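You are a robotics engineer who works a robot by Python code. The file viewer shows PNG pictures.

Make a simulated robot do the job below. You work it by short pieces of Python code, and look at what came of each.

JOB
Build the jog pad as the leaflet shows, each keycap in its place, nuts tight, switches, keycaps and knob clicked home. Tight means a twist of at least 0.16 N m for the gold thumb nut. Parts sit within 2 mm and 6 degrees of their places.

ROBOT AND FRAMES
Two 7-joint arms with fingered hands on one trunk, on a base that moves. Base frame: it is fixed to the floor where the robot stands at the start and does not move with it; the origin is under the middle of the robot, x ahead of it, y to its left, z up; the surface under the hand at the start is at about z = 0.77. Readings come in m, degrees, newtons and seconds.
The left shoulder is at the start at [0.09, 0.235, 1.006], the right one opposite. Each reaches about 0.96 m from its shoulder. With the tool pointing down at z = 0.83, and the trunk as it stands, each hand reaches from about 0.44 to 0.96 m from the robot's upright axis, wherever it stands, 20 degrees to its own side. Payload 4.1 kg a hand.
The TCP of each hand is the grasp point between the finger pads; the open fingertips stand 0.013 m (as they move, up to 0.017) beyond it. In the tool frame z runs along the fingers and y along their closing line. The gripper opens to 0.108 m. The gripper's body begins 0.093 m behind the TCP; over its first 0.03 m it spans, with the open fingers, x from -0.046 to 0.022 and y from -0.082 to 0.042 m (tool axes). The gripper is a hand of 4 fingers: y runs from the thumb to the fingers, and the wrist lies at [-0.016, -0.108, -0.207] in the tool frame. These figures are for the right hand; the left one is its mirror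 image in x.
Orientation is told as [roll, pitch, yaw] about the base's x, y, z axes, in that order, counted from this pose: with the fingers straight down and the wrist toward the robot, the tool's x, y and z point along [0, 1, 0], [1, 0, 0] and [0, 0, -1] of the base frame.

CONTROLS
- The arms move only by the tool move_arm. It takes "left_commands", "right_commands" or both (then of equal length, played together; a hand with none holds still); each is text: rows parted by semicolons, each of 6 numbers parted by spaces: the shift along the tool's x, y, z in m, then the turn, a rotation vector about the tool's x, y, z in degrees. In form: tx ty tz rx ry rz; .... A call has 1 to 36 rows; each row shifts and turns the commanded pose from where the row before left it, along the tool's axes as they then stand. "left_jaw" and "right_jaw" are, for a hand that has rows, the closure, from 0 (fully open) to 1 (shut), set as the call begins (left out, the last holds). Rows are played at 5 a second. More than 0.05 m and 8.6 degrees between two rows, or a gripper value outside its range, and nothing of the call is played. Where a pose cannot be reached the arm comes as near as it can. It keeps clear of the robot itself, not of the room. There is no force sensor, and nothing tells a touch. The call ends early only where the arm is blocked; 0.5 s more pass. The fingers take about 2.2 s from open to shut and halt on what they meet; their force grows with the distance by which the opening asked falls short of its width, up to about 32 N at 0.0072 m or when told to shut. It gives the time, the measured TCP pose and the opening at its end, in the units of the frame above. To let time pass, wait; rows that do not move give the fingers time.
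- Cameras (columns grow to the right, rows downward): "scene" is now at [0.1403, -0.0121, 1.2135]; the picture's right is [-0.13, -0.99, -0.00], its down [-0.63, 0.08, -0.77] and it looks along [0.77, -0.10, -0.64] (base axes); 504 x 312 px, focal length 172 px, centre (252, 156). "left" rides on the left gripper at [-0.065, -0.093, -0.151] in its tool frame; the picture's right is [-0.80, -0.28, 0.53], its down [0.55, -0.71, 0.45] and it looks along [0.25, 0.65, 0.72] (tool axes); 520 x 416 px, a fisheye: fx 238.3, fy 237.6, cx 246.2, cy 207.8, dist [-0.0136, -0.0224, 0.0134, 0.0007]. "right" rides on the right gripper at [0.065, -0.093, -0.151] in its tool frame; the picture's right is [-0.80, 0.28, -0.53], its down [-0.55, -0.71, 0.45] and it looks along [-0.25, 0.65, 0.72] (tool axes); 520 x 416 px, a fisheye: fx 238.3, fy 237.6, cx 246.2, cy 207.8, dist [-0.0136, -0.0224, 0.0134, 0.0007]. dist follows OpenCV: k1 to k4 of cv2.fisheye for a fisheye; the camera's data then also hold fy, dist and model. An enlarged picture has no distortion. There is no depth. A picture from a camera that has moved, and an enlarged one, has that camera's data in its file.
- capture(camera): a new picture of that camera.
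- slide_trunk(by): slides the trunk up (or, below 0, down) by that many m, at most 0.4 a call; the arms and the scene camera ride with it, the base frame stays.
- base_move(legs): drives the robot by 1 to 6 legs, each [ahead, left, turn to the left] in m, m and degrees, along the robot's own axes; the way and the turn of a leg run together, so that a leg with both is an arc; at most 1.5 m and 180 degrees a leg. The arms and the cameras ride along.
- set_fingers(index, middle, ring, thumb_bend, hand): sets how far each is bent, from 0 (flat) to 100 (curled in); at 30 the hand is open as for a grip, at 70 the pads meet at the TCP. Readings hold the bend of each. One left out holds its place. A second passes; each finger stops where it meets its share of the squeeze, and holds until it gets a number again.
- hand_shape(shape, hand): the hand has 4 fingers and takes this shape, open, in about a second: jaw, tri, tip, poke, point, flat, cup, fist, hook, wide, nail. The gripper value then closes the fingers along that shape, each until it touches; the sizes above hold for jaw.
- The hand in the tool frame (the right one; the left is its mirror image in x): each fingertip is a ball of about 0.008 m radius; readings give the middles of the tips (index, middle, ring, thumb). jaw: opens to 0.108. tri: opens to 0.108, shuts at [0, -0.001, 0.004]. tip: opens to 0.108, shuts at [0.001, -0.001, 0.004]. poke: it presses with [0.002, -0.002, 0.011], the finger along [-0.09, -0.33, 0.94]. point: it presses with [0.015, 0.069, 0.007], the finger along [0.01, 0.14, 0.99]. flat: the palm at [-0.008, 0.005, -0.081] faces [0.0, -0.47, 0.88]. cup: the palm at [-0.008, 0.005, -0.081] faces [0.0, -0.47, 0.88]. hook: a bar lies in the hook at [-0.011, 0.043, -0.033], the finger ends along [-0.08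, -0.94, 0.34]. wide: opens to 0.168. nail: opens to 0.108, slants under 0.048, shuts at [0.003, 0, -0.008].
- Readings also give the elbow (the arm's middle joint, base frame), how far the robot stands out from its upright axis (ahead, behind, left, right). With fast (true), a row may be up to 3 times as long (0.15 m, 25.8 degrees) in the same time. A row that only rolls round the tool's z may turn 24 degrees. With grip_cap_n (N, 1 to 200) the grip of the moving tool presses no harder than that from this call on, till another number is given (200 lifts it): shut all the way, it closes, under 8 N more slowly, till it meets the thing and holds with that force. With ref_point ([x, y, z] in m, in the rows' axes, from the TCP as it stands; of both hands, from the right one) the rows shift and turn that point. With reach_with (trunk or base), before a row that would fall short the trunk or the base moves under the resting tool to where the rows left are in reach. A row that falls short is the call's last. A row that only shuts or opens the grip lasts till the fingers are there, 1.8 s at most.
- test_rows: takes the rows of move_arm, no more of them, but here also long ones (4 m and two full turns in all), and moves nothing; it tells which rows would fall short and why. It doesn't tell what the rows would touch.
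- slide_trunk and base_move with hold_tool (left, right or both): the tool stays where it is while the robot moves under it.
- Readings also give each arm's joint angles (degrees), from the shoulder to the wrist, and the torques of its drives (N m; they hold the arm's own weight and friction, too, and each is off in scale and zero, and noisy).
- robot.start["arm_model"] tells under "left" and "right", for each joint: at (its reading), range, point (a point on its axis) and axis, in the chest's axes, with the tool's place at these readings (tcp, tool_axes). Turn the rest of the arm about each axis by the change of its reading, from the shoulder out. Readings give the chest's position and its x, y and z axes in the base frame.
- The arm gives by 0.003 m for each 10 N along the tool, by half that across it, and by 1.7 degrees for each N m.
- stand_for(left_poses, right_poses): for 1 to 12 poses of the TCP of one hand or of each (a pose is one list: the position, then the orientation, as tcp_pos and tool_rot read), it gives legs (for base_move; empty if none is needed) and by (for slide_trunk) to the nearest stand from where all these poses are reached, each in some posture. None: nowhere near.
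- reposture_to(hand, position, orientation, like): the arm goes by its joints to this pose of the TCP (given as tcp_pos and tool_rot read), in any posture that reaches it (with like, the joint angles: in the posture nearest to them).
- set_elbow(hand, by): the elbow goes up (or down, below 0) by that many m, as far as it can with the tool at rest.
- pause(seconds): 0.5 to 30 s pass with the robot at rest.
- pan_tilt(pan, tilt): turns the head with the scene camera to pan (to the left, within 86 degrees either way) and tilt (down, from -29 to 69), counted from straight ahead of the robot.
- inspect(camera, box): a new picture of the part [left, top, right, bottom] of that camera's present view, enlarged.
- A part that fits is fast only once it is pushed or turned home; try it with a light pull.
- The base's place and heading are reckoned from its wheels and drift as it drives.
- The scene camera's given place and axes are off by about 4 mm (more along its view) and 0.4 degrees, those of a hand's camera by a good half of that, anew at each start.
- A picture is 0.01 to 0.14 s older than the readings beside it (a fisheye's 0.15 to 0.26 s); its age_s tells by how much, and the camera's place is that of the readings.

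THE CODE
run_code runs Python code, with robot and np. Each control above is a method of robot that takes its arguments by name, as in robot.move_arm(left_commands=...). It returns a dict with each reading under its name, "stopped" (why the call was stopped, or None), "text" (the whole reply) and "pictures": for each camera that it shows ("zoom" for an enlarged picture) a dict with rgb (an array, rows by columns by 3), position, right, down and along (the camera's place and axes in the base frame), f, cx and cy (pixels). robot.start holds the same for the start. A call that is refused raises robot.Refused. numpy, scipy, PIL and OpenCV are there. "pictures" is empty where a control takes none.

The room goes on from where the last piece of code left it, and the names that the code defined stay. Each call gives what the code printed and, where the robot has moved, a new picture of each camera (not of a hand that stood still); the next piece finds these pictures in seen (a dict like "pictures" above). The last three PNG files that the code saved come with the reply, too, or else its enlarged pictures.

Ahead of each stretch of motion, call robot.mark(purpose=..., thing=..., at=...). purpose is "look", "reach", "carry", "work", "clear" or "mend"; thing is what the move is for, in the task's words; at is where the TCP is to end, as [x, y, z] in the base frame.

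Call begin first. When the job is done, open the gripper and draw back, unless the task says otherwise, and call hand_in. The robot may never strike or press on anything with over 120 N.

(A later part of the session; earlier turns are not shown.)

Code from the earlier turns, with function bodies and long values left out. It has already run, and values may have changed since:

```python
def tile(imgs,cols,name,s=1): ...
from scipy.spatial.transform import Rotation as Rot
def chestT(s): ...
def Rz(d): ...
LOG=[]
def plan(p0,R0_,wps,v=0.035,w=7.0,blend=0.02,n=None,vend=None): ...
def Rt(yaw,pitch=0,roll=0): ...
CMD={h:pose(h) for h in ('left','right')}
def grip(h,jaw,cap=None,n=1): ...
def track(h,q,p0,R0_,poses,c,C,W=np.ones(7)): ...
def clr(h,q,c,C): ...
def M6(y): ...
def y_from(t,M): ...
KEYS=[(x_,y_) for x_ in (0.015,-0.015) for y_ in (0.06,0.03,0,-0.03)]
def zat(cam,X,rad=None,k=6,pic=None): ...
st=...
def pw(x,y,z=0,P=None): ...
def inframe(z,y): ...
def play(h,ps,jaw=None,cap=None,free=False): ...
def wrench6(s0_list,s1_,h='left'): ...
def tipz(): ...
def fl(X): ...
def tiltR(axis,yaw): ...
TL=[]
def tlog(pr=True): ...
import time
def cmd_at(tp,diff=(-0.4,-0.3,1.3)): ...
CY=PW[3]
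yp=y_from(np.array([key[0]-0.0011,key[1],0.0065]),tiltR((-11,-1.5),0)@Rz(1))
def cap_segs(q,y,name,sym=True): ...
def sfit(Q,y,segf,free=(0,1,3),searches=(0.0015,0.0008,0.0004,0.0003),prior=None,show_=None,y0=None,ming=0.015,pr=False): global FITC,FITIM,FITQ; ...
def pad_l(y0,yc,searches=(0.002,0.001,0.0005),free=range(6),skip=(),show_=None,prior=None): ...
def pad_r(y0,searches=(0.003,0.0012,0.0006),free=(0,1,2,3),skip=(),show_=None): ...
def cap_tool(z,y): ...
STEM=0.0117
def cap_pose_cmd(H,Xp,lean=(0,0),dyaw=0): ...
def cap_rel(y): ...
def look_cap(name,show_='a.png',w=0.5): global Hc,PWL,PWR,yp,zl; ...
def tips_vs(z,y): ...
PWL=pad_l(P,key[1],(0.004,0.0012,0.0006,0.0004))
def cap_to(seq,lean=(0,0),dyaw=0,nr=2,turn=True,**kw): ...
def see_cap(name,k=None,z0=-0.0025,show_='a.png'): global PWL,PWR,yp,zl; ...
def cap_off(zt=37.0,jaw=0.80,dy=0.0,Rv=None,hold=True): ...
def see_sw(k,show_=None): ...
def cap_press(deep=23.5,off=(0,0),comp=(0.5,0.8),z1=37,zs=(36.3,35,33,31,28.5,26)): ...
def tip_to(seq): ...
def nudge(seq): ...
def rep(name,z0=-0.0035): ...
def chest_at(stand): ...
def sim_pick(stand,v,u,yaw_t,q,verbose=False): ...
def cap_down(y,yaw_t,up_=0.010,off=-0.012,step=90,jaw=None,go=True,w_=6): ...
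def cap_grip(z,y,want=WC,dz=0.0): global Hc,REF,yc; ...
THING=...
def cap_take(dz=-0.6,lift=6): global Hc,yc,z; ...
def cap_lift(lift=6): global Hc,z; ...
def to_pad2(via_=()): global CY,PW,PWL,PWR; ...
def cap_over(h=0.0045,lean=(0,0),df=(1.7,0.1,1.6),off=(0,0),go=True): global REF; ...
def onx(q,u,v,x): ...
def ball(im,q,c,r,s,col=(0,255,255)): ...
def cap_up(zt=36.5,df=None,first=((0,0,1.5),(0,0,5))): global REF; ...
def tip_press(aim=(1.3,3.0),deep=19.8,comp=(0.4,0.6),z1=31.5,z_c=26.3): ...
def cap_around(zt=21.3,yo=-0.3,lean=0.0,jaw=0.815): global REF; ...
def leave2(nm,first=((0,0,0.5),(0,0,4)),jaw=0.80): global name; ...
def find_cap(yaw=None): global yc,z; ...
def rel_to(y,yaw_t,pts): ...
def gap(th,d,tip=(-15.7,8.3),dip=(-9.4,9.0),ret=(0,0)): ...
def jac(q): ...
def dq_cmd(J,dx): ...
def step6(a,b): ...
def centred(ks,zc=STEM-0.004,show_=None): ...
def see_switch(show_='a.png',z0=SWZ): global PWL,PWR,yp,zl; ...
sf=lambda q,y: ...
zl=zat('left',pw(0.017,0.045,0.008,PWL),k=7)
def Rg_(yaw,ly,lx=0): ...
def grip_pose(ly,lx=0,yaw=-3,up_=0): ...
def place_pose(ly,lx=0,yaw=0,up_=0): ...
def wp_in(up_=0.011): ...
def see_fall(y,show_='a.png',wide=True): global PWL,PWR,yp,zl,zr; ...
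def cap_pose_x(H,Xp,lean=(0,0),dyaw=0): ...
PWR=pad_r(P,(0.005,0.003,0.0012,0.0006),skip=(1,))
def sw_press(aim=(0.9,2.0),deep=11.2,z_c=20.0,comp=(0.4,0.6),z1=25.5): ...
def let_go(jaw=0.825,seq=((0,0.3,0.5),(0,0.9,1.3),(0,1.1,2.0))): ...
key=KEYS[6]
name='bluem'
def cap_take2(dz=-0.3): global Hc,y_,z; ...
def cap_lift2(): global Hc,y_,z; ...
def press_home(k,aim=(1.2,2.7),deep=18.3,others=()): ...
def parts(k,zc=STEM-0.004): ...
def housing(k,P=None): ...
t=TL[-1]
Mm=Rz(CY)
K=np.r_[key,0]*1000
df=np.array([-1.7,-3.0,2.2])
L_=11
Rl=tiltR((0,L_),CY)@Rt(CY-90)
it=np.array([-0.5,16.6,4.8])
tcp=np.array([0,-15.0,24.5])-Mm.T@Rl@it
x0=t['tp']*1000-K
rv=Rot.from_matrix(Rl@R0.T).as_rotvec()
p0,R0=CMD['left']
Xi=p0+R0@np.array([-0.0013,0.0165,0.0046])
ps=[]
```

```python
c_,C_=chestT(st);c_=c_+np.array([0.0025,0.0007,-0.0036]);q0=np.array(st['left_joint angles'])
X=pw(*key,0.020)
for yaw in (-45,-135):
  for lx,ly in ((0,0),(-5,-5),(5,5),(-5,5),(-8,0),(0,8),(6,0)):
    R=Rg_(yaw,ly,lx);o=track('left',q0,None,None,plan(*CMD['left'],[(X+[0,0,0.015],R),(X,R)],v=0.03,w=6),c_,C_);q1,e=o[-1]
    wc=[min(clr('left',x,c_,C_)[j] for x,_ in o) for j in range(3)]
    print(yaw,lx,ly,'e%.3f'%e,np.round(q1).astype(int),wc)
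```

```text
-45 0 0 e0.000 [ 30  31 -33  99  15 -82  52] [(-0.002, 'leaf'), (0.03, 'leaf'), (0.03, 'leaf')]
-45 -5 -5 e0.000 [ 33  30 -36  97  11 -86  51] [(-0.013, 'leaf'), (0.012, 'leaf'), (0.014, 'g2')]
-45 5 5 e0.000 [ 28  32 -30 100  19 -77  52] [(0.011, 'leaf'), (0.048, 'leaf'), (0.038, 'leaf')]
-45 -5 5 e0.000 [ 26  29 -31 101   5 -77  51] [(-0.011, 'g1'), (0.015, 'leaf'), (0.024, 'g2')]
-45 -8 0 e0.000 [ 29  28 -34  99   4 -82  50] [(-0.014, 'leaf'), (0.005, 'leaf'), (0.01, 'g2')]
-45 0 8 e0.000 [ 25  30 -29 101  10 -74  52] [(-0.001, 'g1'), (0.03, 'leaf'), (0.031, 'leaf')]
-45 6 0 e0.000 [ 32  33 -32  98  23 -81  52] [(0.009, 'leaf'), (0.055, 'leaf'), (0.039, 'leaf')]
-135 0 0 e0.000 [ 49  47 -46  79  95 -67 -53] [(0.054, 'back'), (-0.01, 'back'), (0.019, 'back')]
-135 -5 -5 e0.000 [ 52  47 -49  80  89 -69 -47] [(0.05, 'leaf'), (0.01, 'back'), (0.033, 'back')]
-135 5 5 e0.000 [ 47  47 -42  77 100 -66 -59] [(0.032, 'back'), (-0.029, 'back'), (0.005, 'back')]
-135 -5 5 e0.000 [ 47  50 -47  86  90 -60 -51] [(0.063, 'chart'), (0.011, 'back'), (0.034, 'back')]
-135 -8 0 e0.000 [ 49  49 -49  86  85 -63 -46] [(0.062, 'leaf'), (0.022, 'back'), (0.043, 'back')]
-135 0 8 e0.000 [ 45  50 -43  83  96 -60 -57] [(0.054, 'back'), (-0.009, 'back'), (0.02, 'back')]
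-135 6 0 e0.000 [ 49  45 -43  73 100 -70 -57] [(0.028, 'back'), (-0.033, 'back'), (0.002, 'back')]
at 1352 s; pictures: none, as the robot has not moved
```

```python
p0,R0=CMD['left'];play('left',[(p0+[0,0,d/1000],R0) for d in (1.5,3.2,4.0)],jaw=0.84,cap=5);time.sleep(0.3);rep(name);print(np.round(np.array(st['left_fingertips'])[[0,3]]*1000,1).tolist());centred([7,5])
```

```text
t 1352.7 stopped None base [0.2725, -0.2385, -45.3] chest [0.2793, -0.2437, 1.1977]
left [0.941, -0.5514, 0.8114] vu [ 0.387  -0.6026  0.8114] [0.0, -13.0, -79.8] w 0.0136 q [27.1, 47.9, -34.9, 101.8, 48.5, -44.8, 7.7]
  rows 3 err mm [ 0.2 -1.4 -0.8] deg [-0.07 -0.01  0.15] [62.0, 93.0, 95.0, 65.0]
  cap 6 [-0.21  0.07 -3.99] yaw -0.0 axis [  0.7 -10.3] (159, 147, 0.036)
  tool in plate [-14.61   2.42  24.67] cmd [-12.6    5.35  24.17] diff [-2.01 -2.93  0.5 ] PWL [ 0.76  2.17 -1.64] [10.11 -0.04 -0.07]
  tips [[0.1, -13.5, 23.5], [0.4, 18.0, 17.2]] F [ 0.4  0.1 -0.6]
[[-0.4, 15.3, 4.7], [0.1, -16.8, 3.8]]
7 ydot [0.01 0.08] yaw -1.7 (39, 39) | [ 0.   -0.05] yaw -1.8 (60, 56)
5 switch [-0.06  0.1 ] yaw 0.1 (64, 58) | [0.68 0.07] yaw 1.0 (46, 32)
at 1353 s; pictures: scene, left, a.png
```

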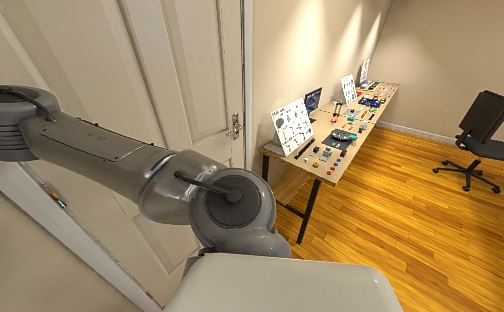

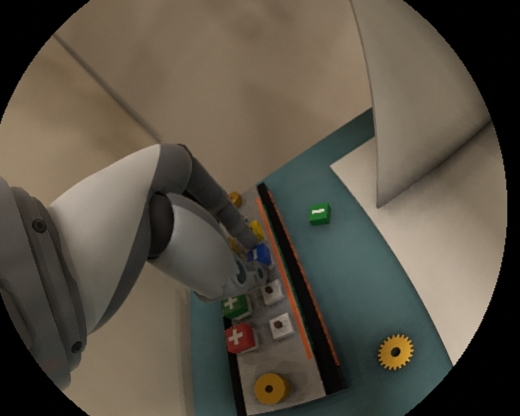

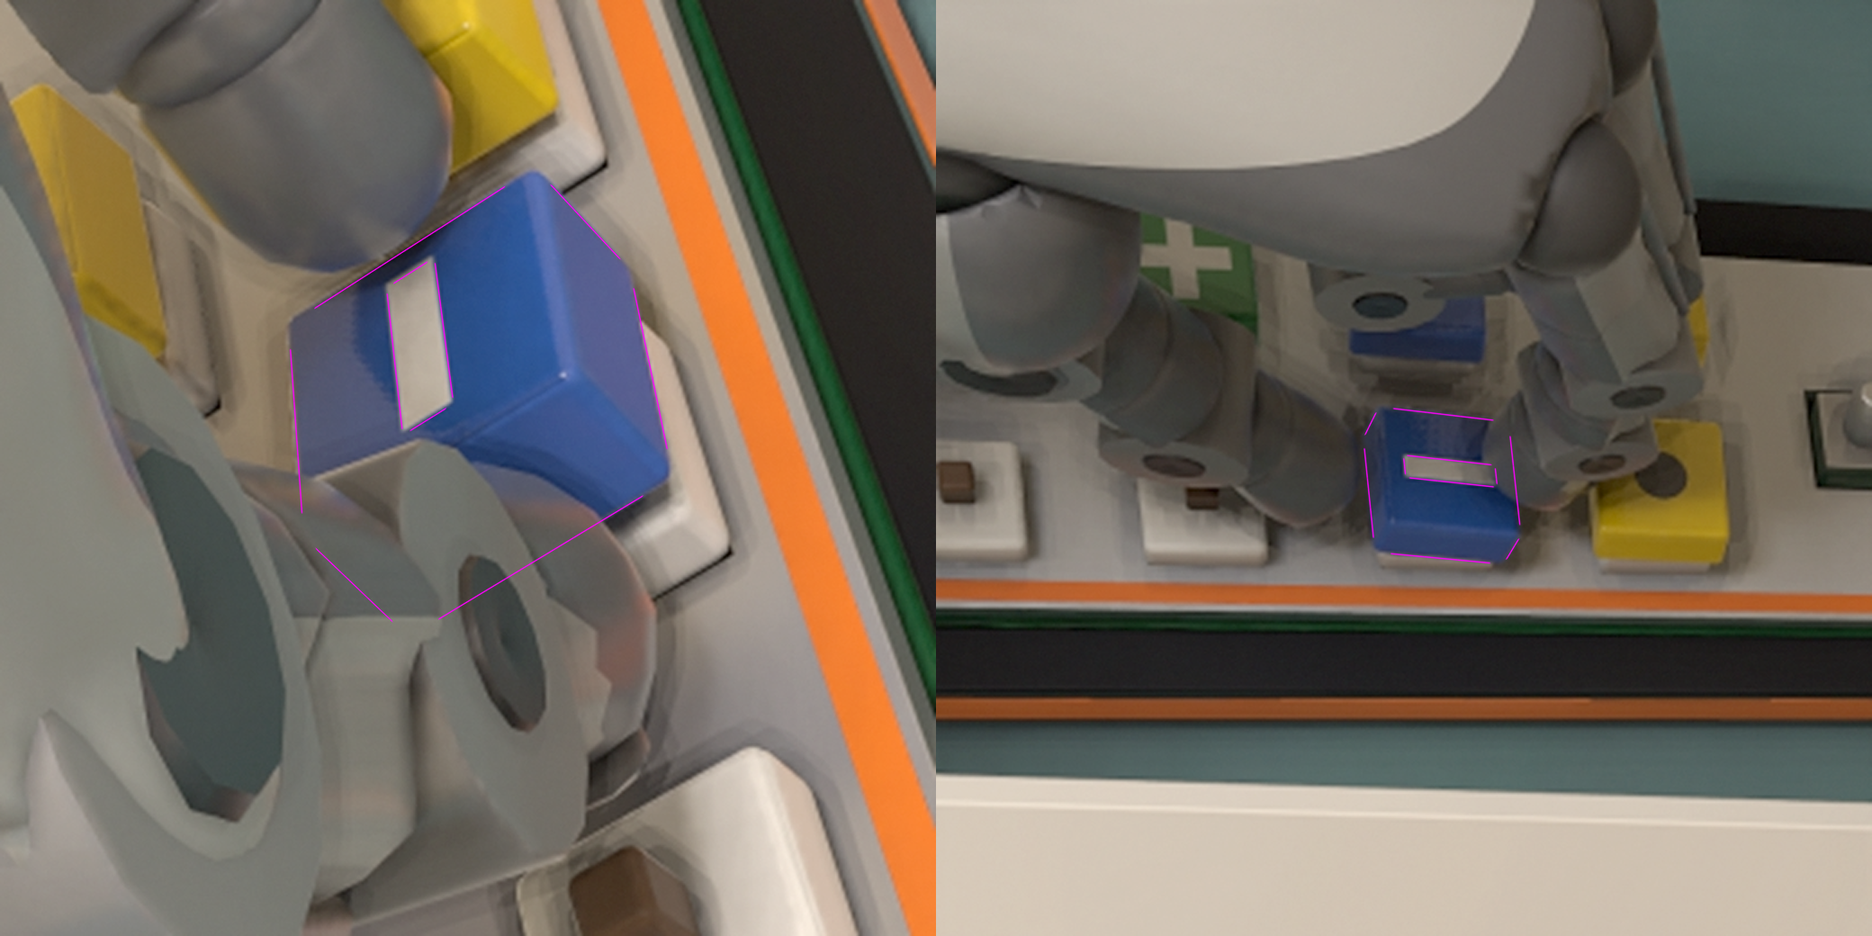

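```python
def tips_now(): return tipz()-np.r_[key,0]*1000
T_=tips_now();d=np.array([0,7.0,29.0])-T_[1];print(d)
nudge([(0,0,3),(0,-0.5,8),(d[0]*0.5,d[1]*0.45,d[2]),(d[0],d[1]*0.9,d[2]+0.3),(d[0],d[1],d[2])]);REF=[LOG[-1]];time.sleep(0.3);rep(name)
```

```text
[ -0.4 -11.   11.8]
t 1354.0 stopped None base [0.2725, -0.2385, -45.3] chest [0.2794, -0.2438, 1.1977]
left [0.9423, -0.5626, 0.8255] vu [ 0.3869 -0.6139  0.8255] [0.0, -13.0, -79.8] w 0.0139 q [29.0, 47.6, -35.0, 101.5, 48.9, -46.2, 8.3]
  rows 5 err mm [ 0.  -1.7  1.5] deg [-0.07 -0.01  0.15] [62.0, 93.0, 95.0, 65.0]
  cap 6 [-0.2   0.05 -3.95] yaw -0.3 axis [  0.5 -10. ] (128, 119, 0.032)
  tool in plate [-14.46  -8.3   38.57] cmd [-13.    -5.65  35.97] diff [-1.46 -2.65  2.6 ] PWL [ 1.02  2.04 -0.92] [ 9.93 -0.12 -0.19]
  tips [[0.3, -26.6, 37.2], [0.6, 7.2, 31.1]] F [0. 0. 0.]
at 1354 s; pictures: scene, left, a.png
```

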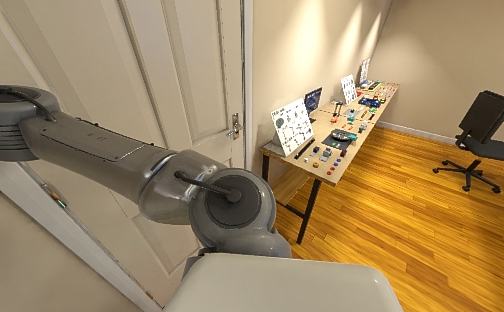

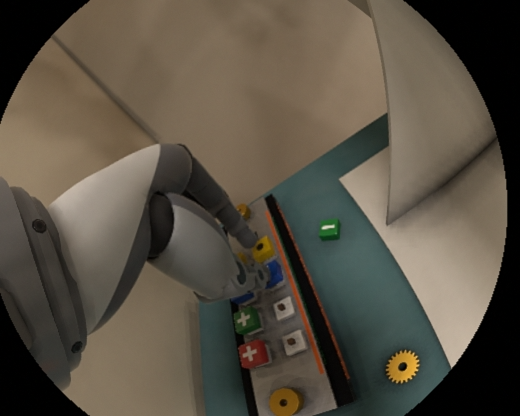

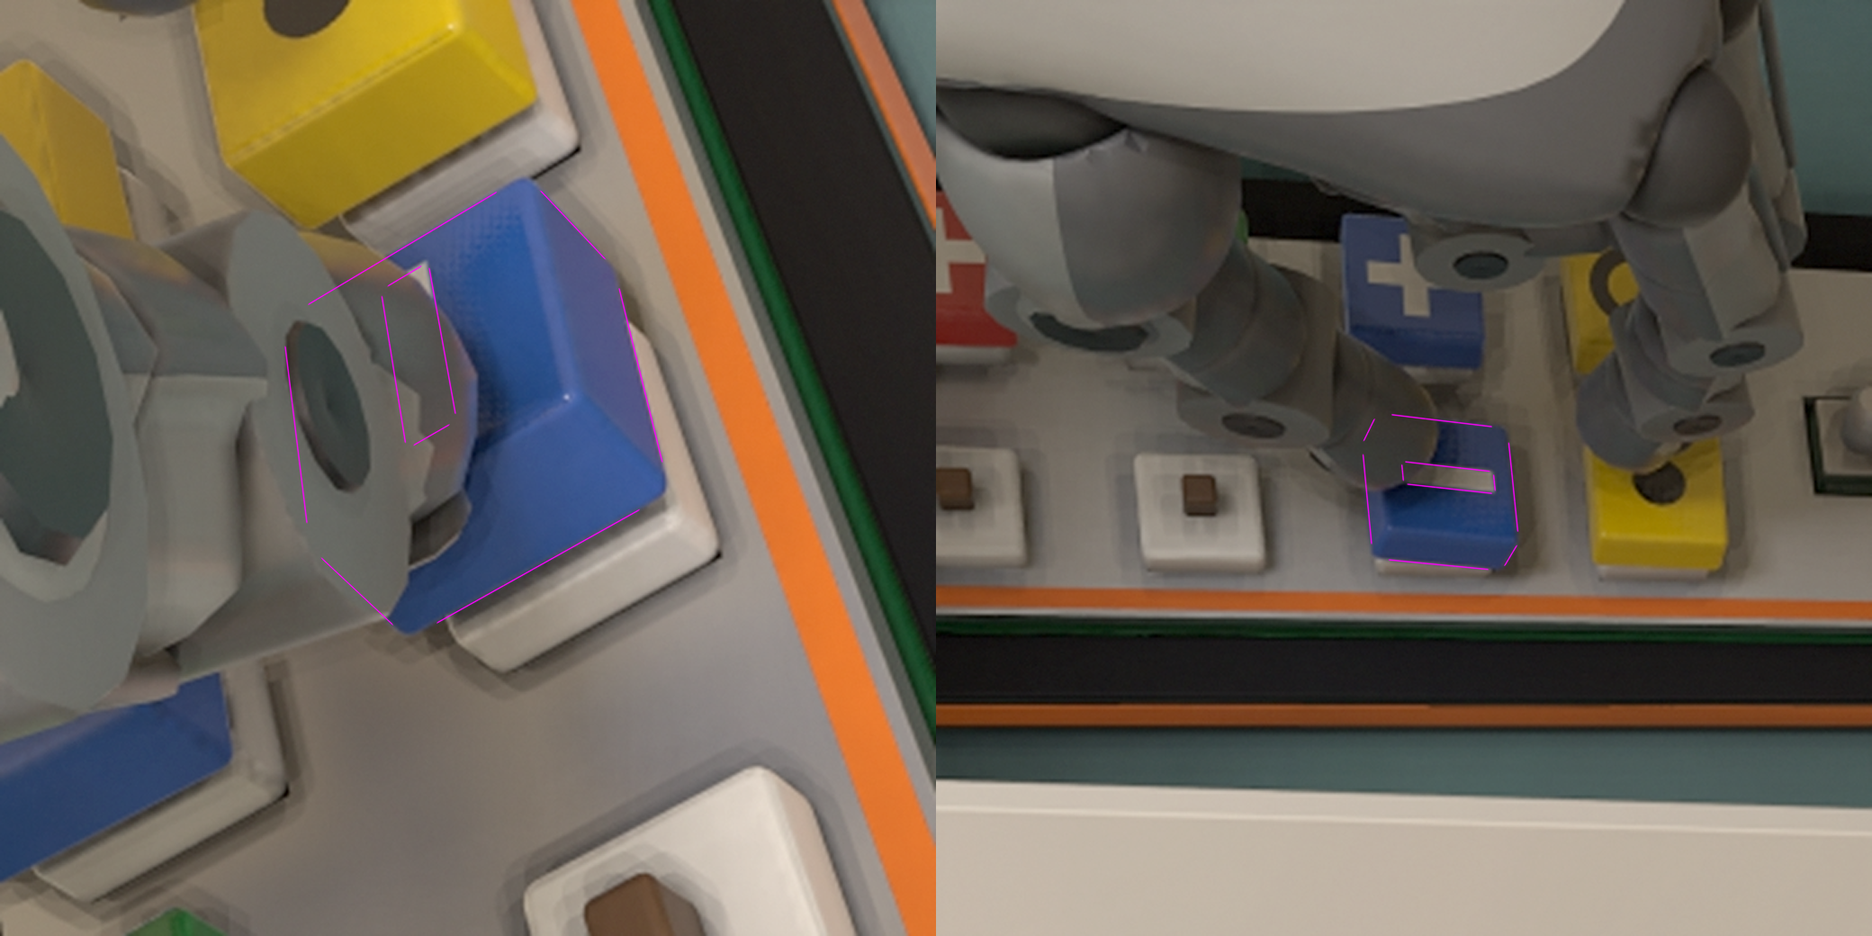

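```python
T_=tips_now();th=T_[1]
nudge([np.array(a)-th for a in ((0,7.2,28.5),(0,7.4,26.3),(0,8.2,24.6),(0,8.8,23.6),(0,8.8,23.6),(0,9.5,26.5),(0,13,27.5),(0,17.5,26.5),(0,18.5,23.0),(0,18.5,21.5))]);REF=[LOG[-1]];time.sleep(0.3)
def rep_t(tilt):
    global PWL,PWR,zl,yp
    k=KEYS.index(key);P=PWL.copy();P[4:]=0;PWL=pad_l(P,key[1],(0.004,0.0012,0.0006,0.0004),skip=(k,));PWR=pad_r(PWR,(0.002,0.001,0.0005),skip=(k,))
    zl=zat('left',pw(*key,0.012,PWL),k=9);zr=zat('right',pw(*key,0.012,PWR),k=12);Q=[inframe(zl,PWL),inframe(zr,PWR)];sf=lambda q,y:cap_segs(q,y,name);best=None
    for tl,dz in tilt:
        y=y_from(np.array([*key,STEM+dz/1000]),tiltR((0,tl),0));y=sfit(Q,y,sf,free=range(6),prior=[.001,.001,.002,5,6,6],searches=(0.0012,0.0008,0.0005,0.0003))
        if best is None or FITQ[1]>best[0]: best=(FITQ[1],y)
    y=sfit(Q,best[1],sf,free=range(6),prior=[.001,.001,.002,5,6,6],searches=(0.0003,),show_='a.png');yp=y
    print('  cap',k,np.round((y[:3]-[*key,STEM])*1000,2),'yaw %.1f'%y[3],'axis',np.round(np.degrees(M6(y)[:2,2]),1),FITQ);tlog();t=tipz()
    print('  tips',np.round(tips_now(),1).tolist(),'in cap',np.round((t-y[:3]*1000)@M6(y),1).tolist(),'F',np.round(wrench6(REF,st)[0][:3],1))
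rep_t(((10,-4),(0,-4),(-10,-4)))
```

```text
t 1356.3 stopped None base [0.2725, -0.2385, -45.3] chest [0.2794, -0.2438, 1.1977]
left [0.9409, -0.5502, 0.8148] vu [ 0.3871 -0.6014  0.8148] [0.0, -13.0, -79.8] w 0.0201 q [27.1, 48.1, -34.8, 102.2, 48.5, -45.1, 7.9]
  rows 10 err mm [ 1.2 -0.4  0.4] deg [-0.07 -0.01  0.15] [64.0, 93.0, 95.0, 62.0]
  cap 6 [-0.33  0.31 -3.89] yaw -0.6 axis [0.5 3.1] (162, 154, 0.042)
  tool in plate [-14.78   2.86  29.78] cmd [-13.6    5.65  26.37] diff [-1.18 -2.78  3.41] PWL [ 2.2   2.09 -1.14] [10.01 -0.04 -0.11]
  tips [[0.3, -13.5, 29.2], [0.2, 18.4, 22.3]] in cap [[0.6, -14.9, 20.6], [0.2, 17.3, 15.5]] F [0. 0. 0.]
at 1356 s; pictures: scene, left, a.png
```

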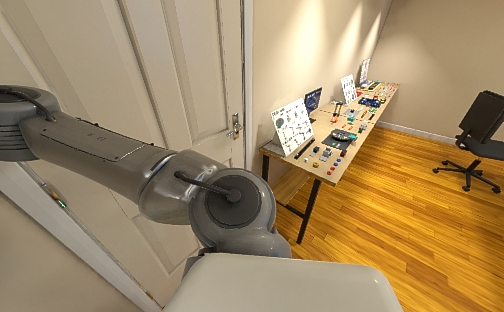

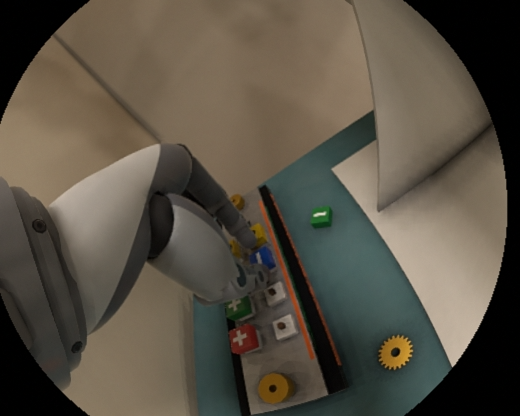

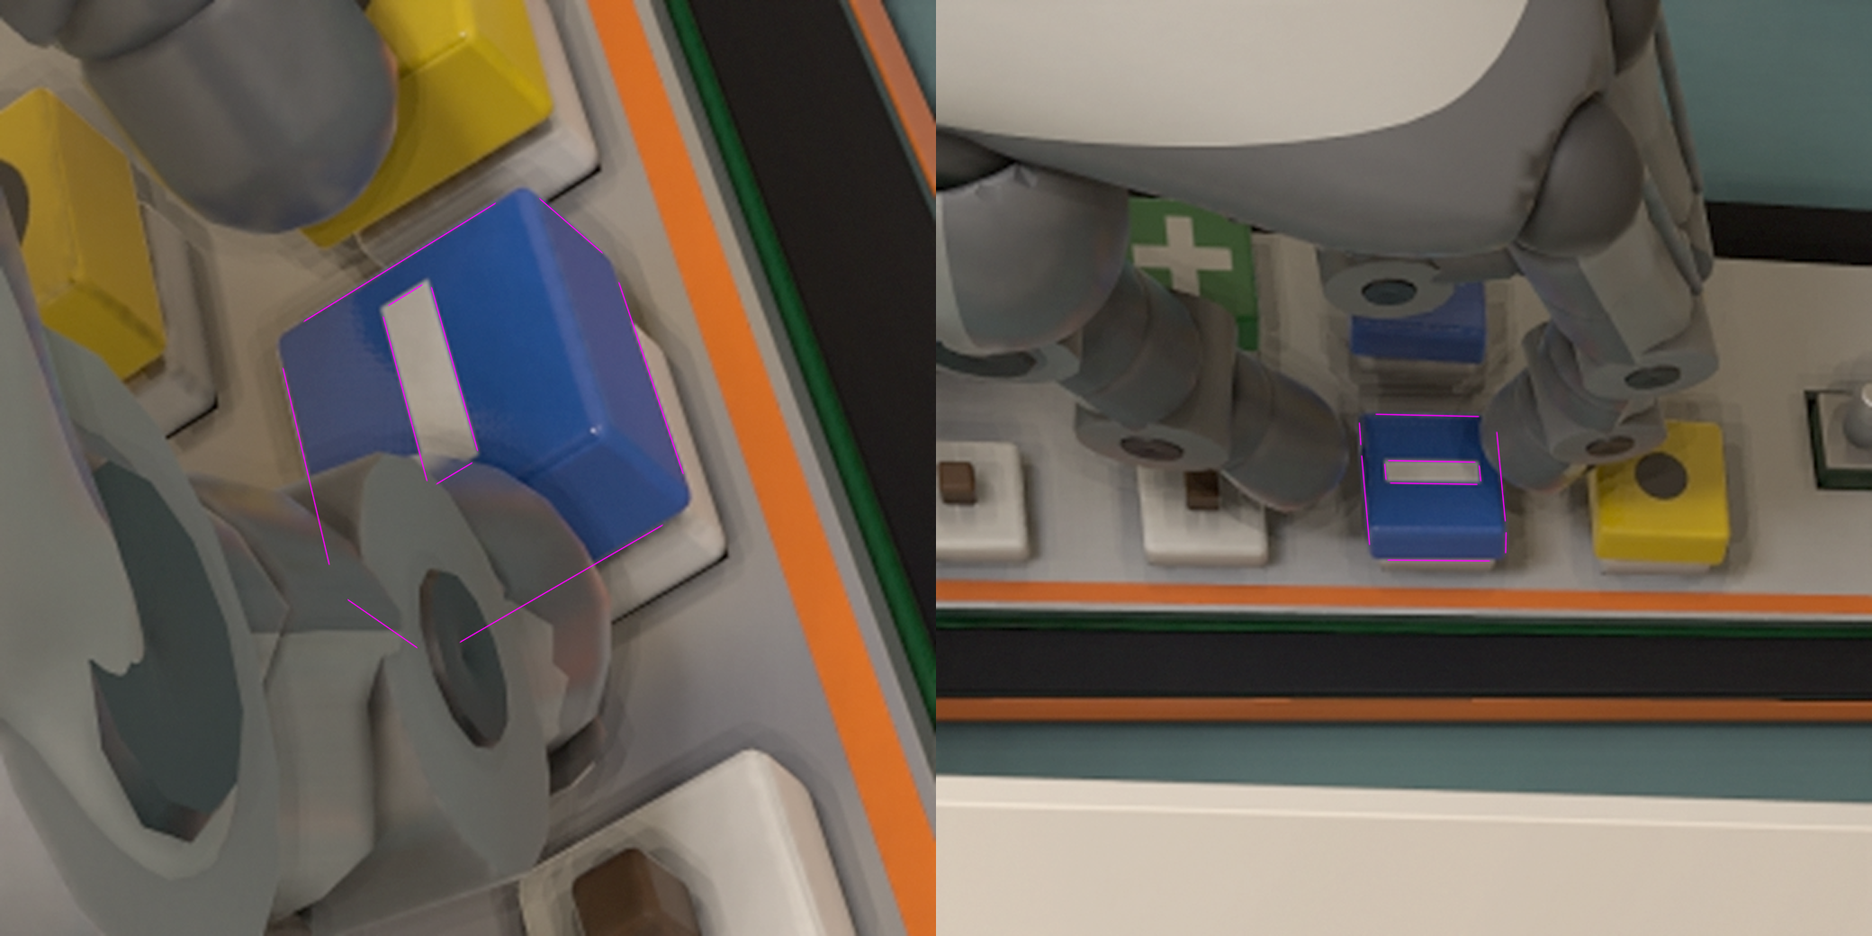

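```python
th=tips_now()[1]
nudge([np.array(a)-th for a in ((0,17.5,25.5),(0,12.5,27.8),(0,8.2,27.5),(0,7.6,25.5),(0,7.8,23.8),(0,8.0,23.2))]);time.sleep(0.4);rep_t(((10,-4),(5,-4)))
```

```text
t 1358.0 stopped None base [0.2725, -0.2385, -45.3] chest [0.2788, -0.2432, 1.1978]
left [0.9408, -0.5606, 0.8183] vu [ 0.3856 -0.6117  0.8183] [0.1, -13.0, -79.8] w 0.0165 q [28.5, 47.2, -35.2, 100.9, 48.4, -45.6, 8.0]
  rows 6 err mm [-0.5 -0.5  3. ] deg [-0.05 -0.11  0.17] [64.0, 93.0, 95.0, 65.0]
  cap 6 [-0.28  0.31 -3.74] yaw -0.9 axis [-0.1  7.9] (118, 98, 0.047)
  tool in plate [-15.24  -7.42  30.69] cmd [-13.8   -4.75  27.27] diff [-1.44 -2.67  3.42] PWL [ 0.85  3.28 -1.81] [ 9.93  0.03 -0.05]
  tips [[-0.1, -23.8, 30.1], [0.7, 9.5, 23.2]] in cap [[0.6, -26.9, 18.6], [0.9, 7.0, 16.4]] F [-0.9  0.6  3.7]
at 1358 s; pictures: scene, left, a.png
```

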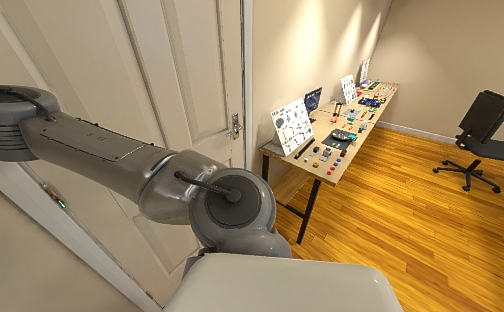

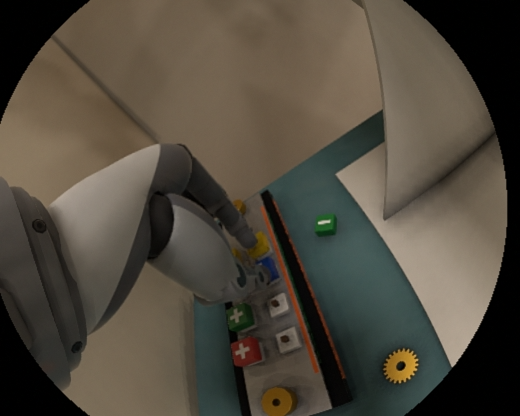

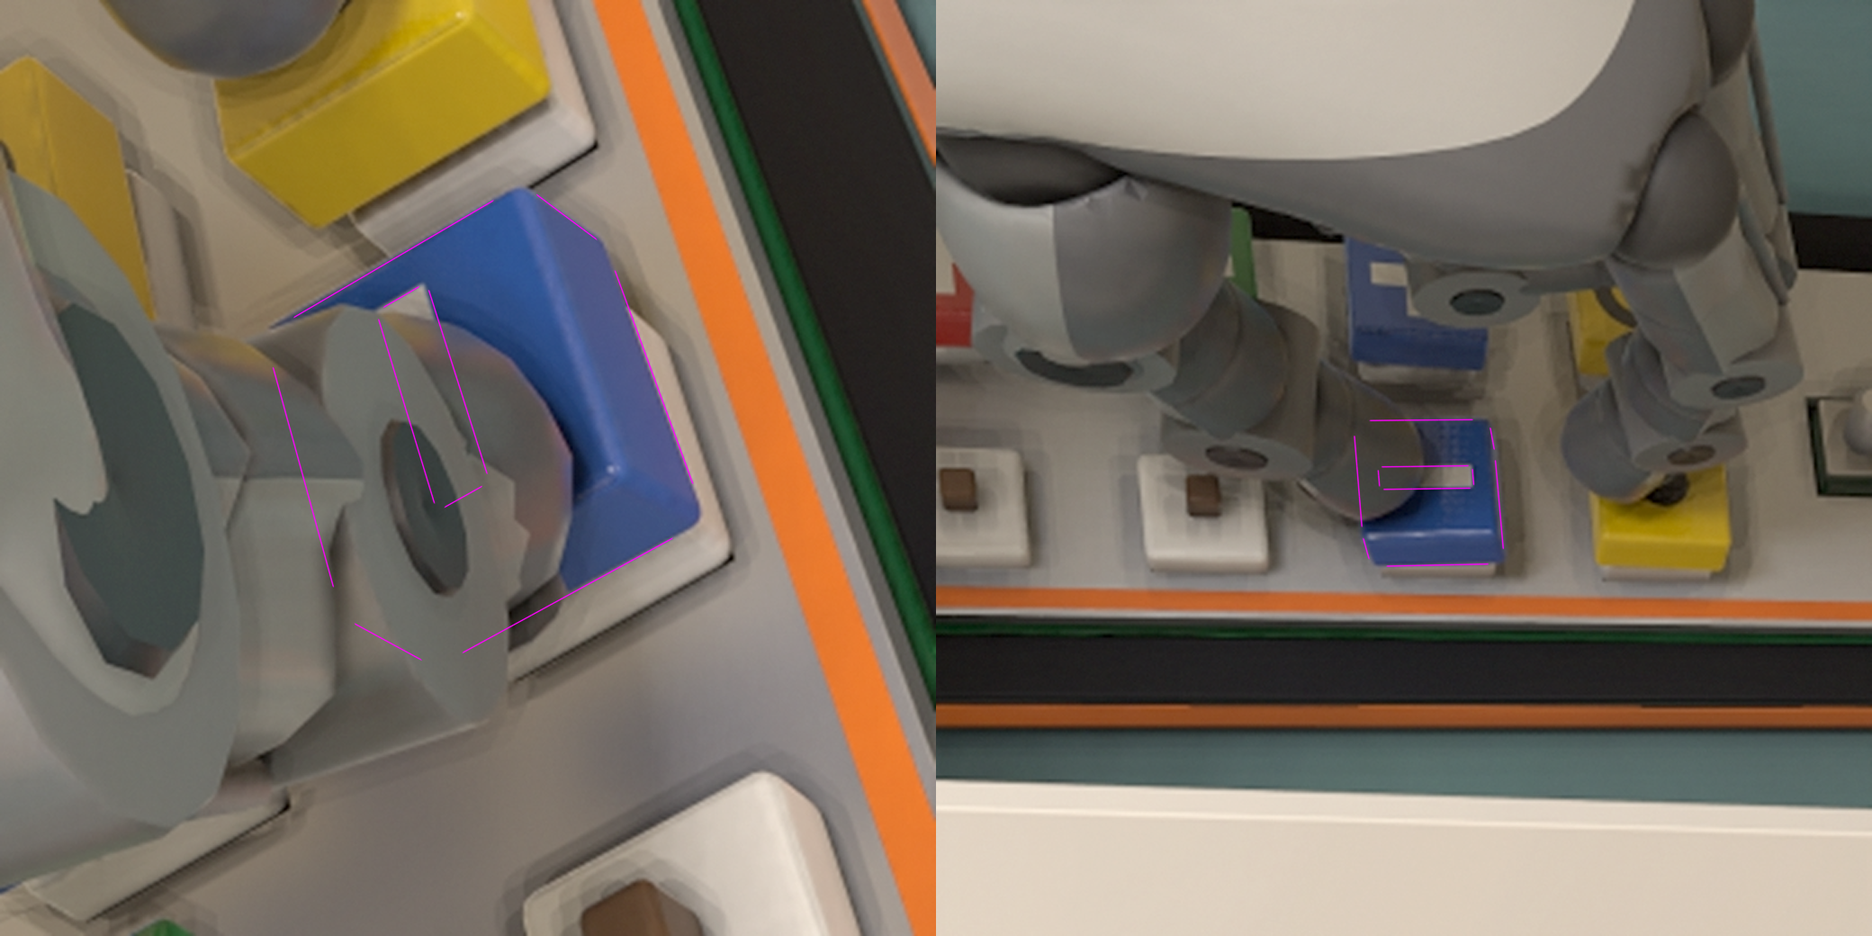

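```python
th=tips_now()[1];th[1]-=0.8
nudge([np.array(a)-th for a in ((0.7,8.7,25.5),(0.5,9.5,28.5),(0.3,14,28.5),(0.2,17.8,26.5),(0.2,18.2,22.0),(0.2,18.2,18.5))]);REF=[LOG[-1]];time.sleep(0.4);rep_t(((8,-4),(3,-4)));print(np.round(np.array(st['left_fingertips'])[[0,3]]*1000,1).tolist())
```

```text
t 1359.6 stopped None base [0.2725, -0.2385, -45.3] chest [0.2793, -0.2436, 1.1977]
left [0.9399, -0.5523, 0.8118] vu [ 0.3858 -0.6033  0.8118] [0.0, -13.0, -79.8] w 0.0187 q [27.1, 47.7, -35.0, 101.8, 48.2, -44.8, 7.8]
  rows 6 err mm [ 0.7 -1.5  1.2] deg [-0.07 -0.01  0.15] [64.0, 93.0, 95.0, 63.0]
  cap 6 [-0.05 -0.11 -4.18] yaw -5.1 axis [-1.8  1.1] (159, 152, 0.03)
  tool in plate [-15.57   2.05  25.4 ] cmd [-14.3    4.75  22.57] diff [-1.27 -2.7   2.83] PWL [ 1.44  1.27 -1.33] [ 9.96 -0.06 -0.1 ]
  tips [[-0.5, -14.3, 24.8], [-1.4, 18.2, 19.0]] in cap [[1.4, -14.5, 17.0], [-2.6, 17.9, 11.9]] F [0. 0. 0.]
[[0.0, 15.8, 4.2], [-0.7, -17.2, 2.7]]
at 1360 s; pictures: scene, left, a.png
```

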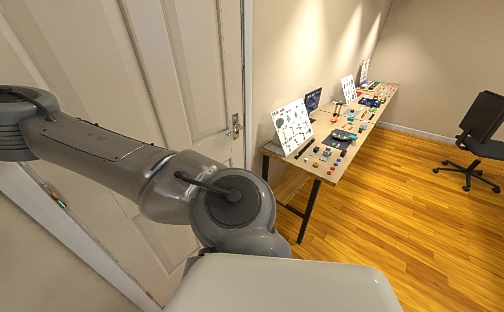

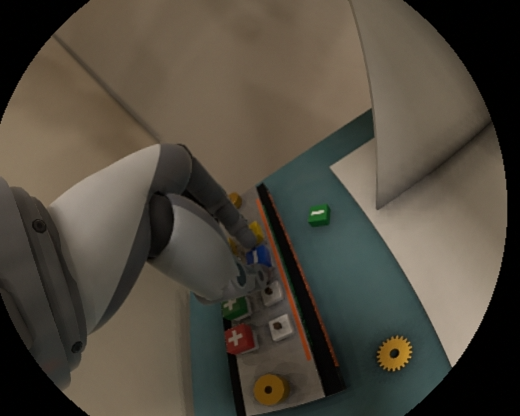

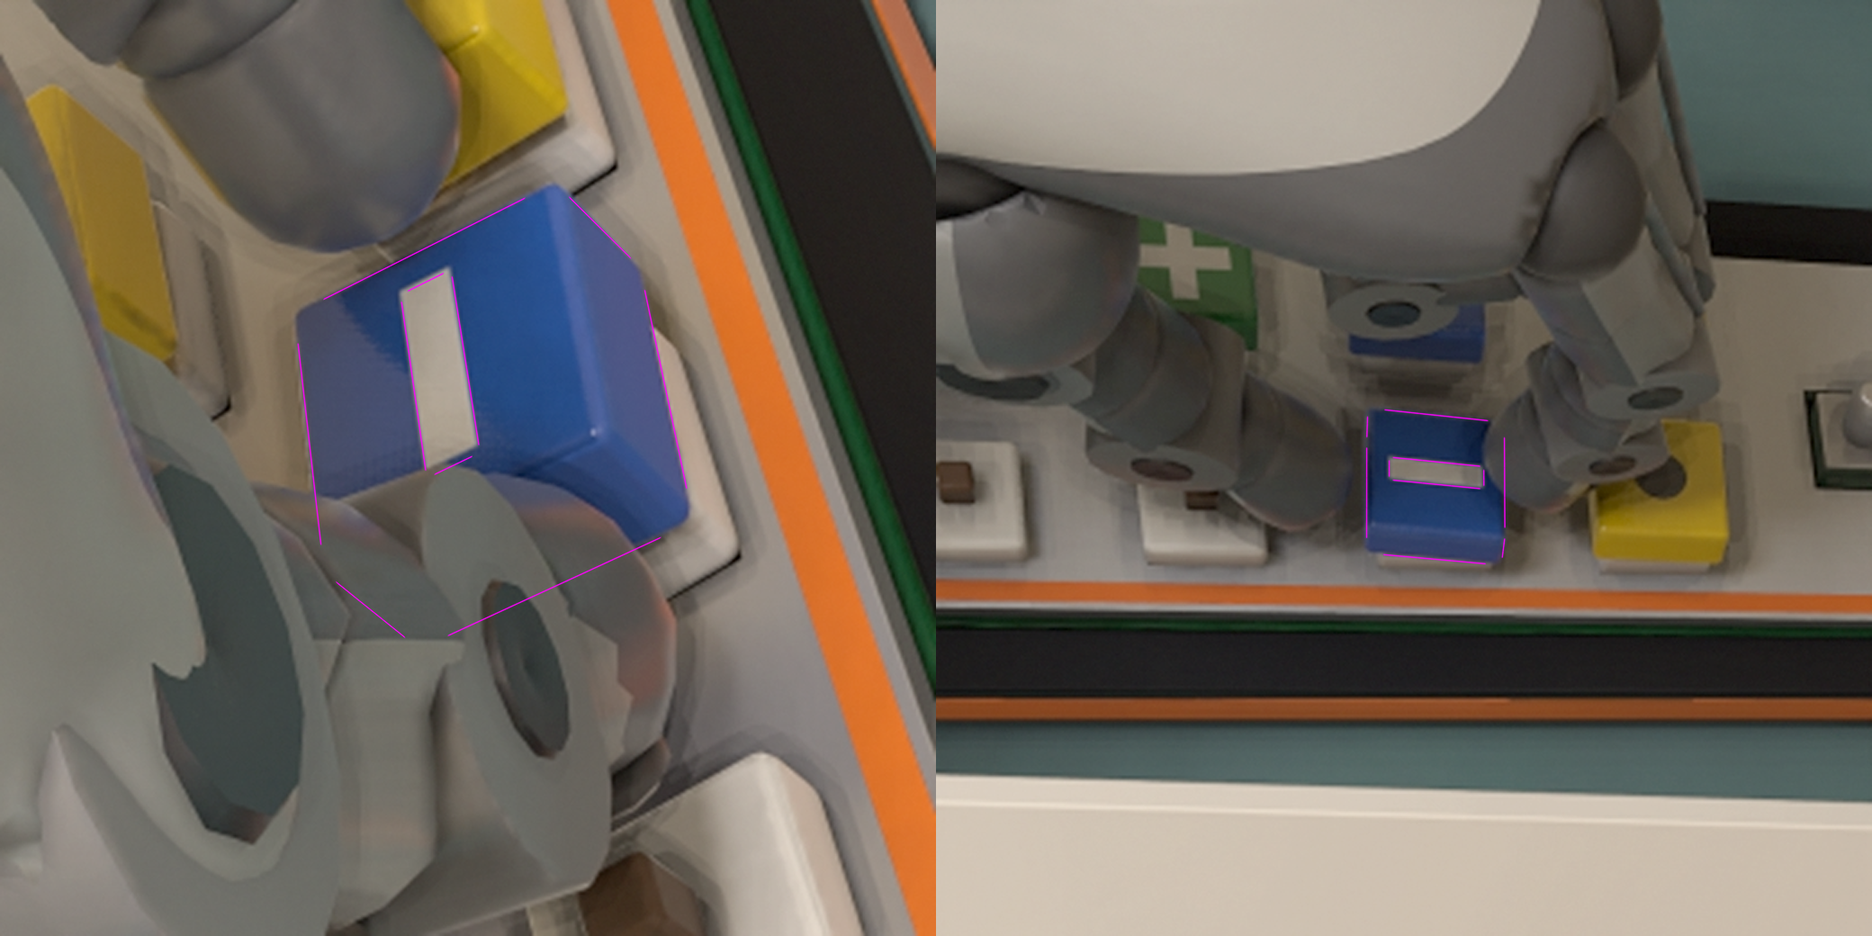

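```python
ims=[housing(k) for k in (6,5)]
th=tips_now()[1]
nudge([np.array(a)-th for a in ((-0.7,18.0,23),(0,16.5,26.8),(0,11.5,28),(0,8.2,27.3),(0,8.0,25.0),(0,8.6,23.0),(0,9.3,21.8))]);time.sleep(0.4);rep_t(((11,-4),(7,-4)))
```

```text
6 housing [-0.01  0.01] (15, 15, 0.004)
5 housing [-0.01 -0.03] (22, 22, 0.003)
t 1361.4 stopped None base [0.2725, -0.2385, -45.3] chest [0.2774, -0.2436, 1.1978]
left [0.9443, -0.5594, 0.8171] vu [ 0.3893 -0.6109  0.8171] [0.2, -12.8, -79.9] w 0.019 q [28.6, 47.2, -35.3, 100.7, 48.6, -45.4, 7.7]
  rows 7 err mm [ 2.2 -0.   3.7] deg [ 0.16 -0.17  0.09] [64.0, 93.0, 95.0, 63.0]
  cap 6 [-0.38  1.02 -3.2 ] yaw -1.9 axis [-1.   5.3] (119, 87, 0.061)
  tool in plate [-14.03  -6.93  30.51] cmd [-12.9   -4.15  25.37] diff [-1.13 -2.78  5.15] PWL [ 1.    3.07 -1.57] [10.04  0.13 -0.03]
  tips [[1.1, -23.3, 29.9], [0.2, 9.2, 24.1]] in cap [[2.7, -26.1, 19.0], [0.6, 6.7, 16.3]] F [-1.1  0.9  5.3]
at 1361 s; pictures: scene, left, a.png
```

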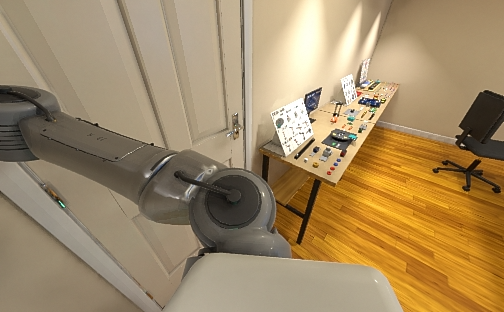

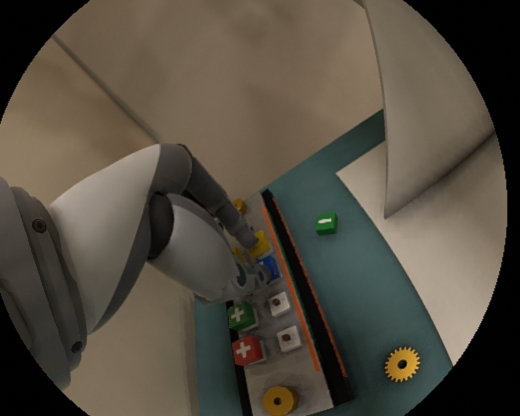

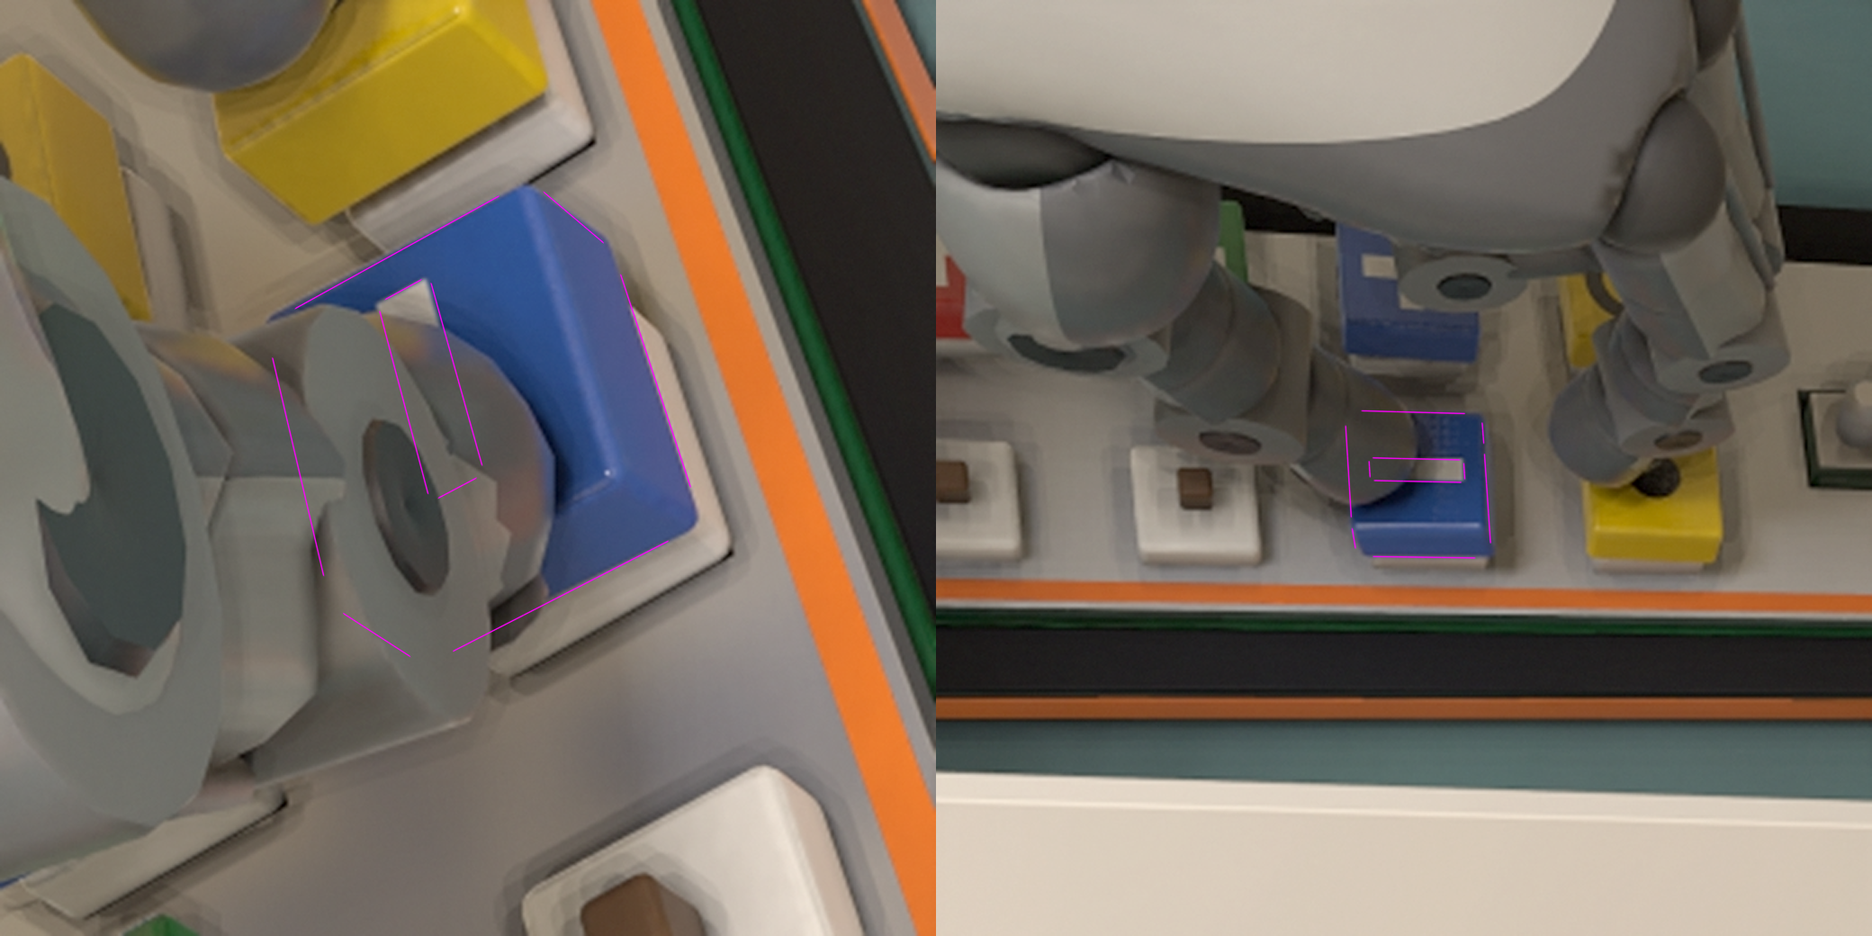

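```python
th=np.array([0,9.3,21.8])
nudge([np.array(a)-th for a in ((0,9.3,24.5),(0,10,28.3),(0,14,28.5),(0,17.8,26.8),(0,18.2,23.0),(0,18.2,20.0))]);REF=[LOG[-1]];time.sleep(0.4);rep_t(((8,-3),(3,-3),(0,-3),(0,-4)));ims=[housing(k) for k in (6,5,7)];tile(ims,3,'c.png',0.6)
```

```text
t 1362.9 stopped None base [0.2725, -0.2385, -45.3] chest [0.2783, -0.2433, 1.1975]
left [0.9401, -0.5513, 0.812] vu [ 0.3862 -0.6024  0.812 ] [0.1, -12.9, -79.9] w 0.0187 q [27.2, 47.8, -35.0, 101.8, 48.4, -44.9, 7.8]
  rows 6 err mm [-0.5 -0.7  0.4] deg [ 0.05 -0.09  0.07] [64.0, 93.0, 95.0, 63.0]
  cap 6 [-0.29  0.42 -3.67] yaw -2.9 axis [0.3 3.7] (159, 138, 0.043)
  tool in plate [-14.9    1.29  27.47] cmd [-12.9    4.75  23.57] diff [-2.   -3.46  3.9 ] PWL [ 0.44  1.9  -3.56] [10.03 -0.03 -0.11]
  tips [[0.2, -15.1, 26.9], [-0.7, 17.4, 21.0]] in cap [[1.2, -16.7, 17.8], [-1.3, 16.1, 14.0]] F [0. 0. 0.]
6 housing [-0.01  0.01] (17, 17, 0.008)
5 housing [-0.01 -0.01] (22, 22, 0.004)
7 housing [ 0.01 -0.05] (14, 14, 0.006)
at 1363 s; pictures: scene, left, a.png, c.png
```

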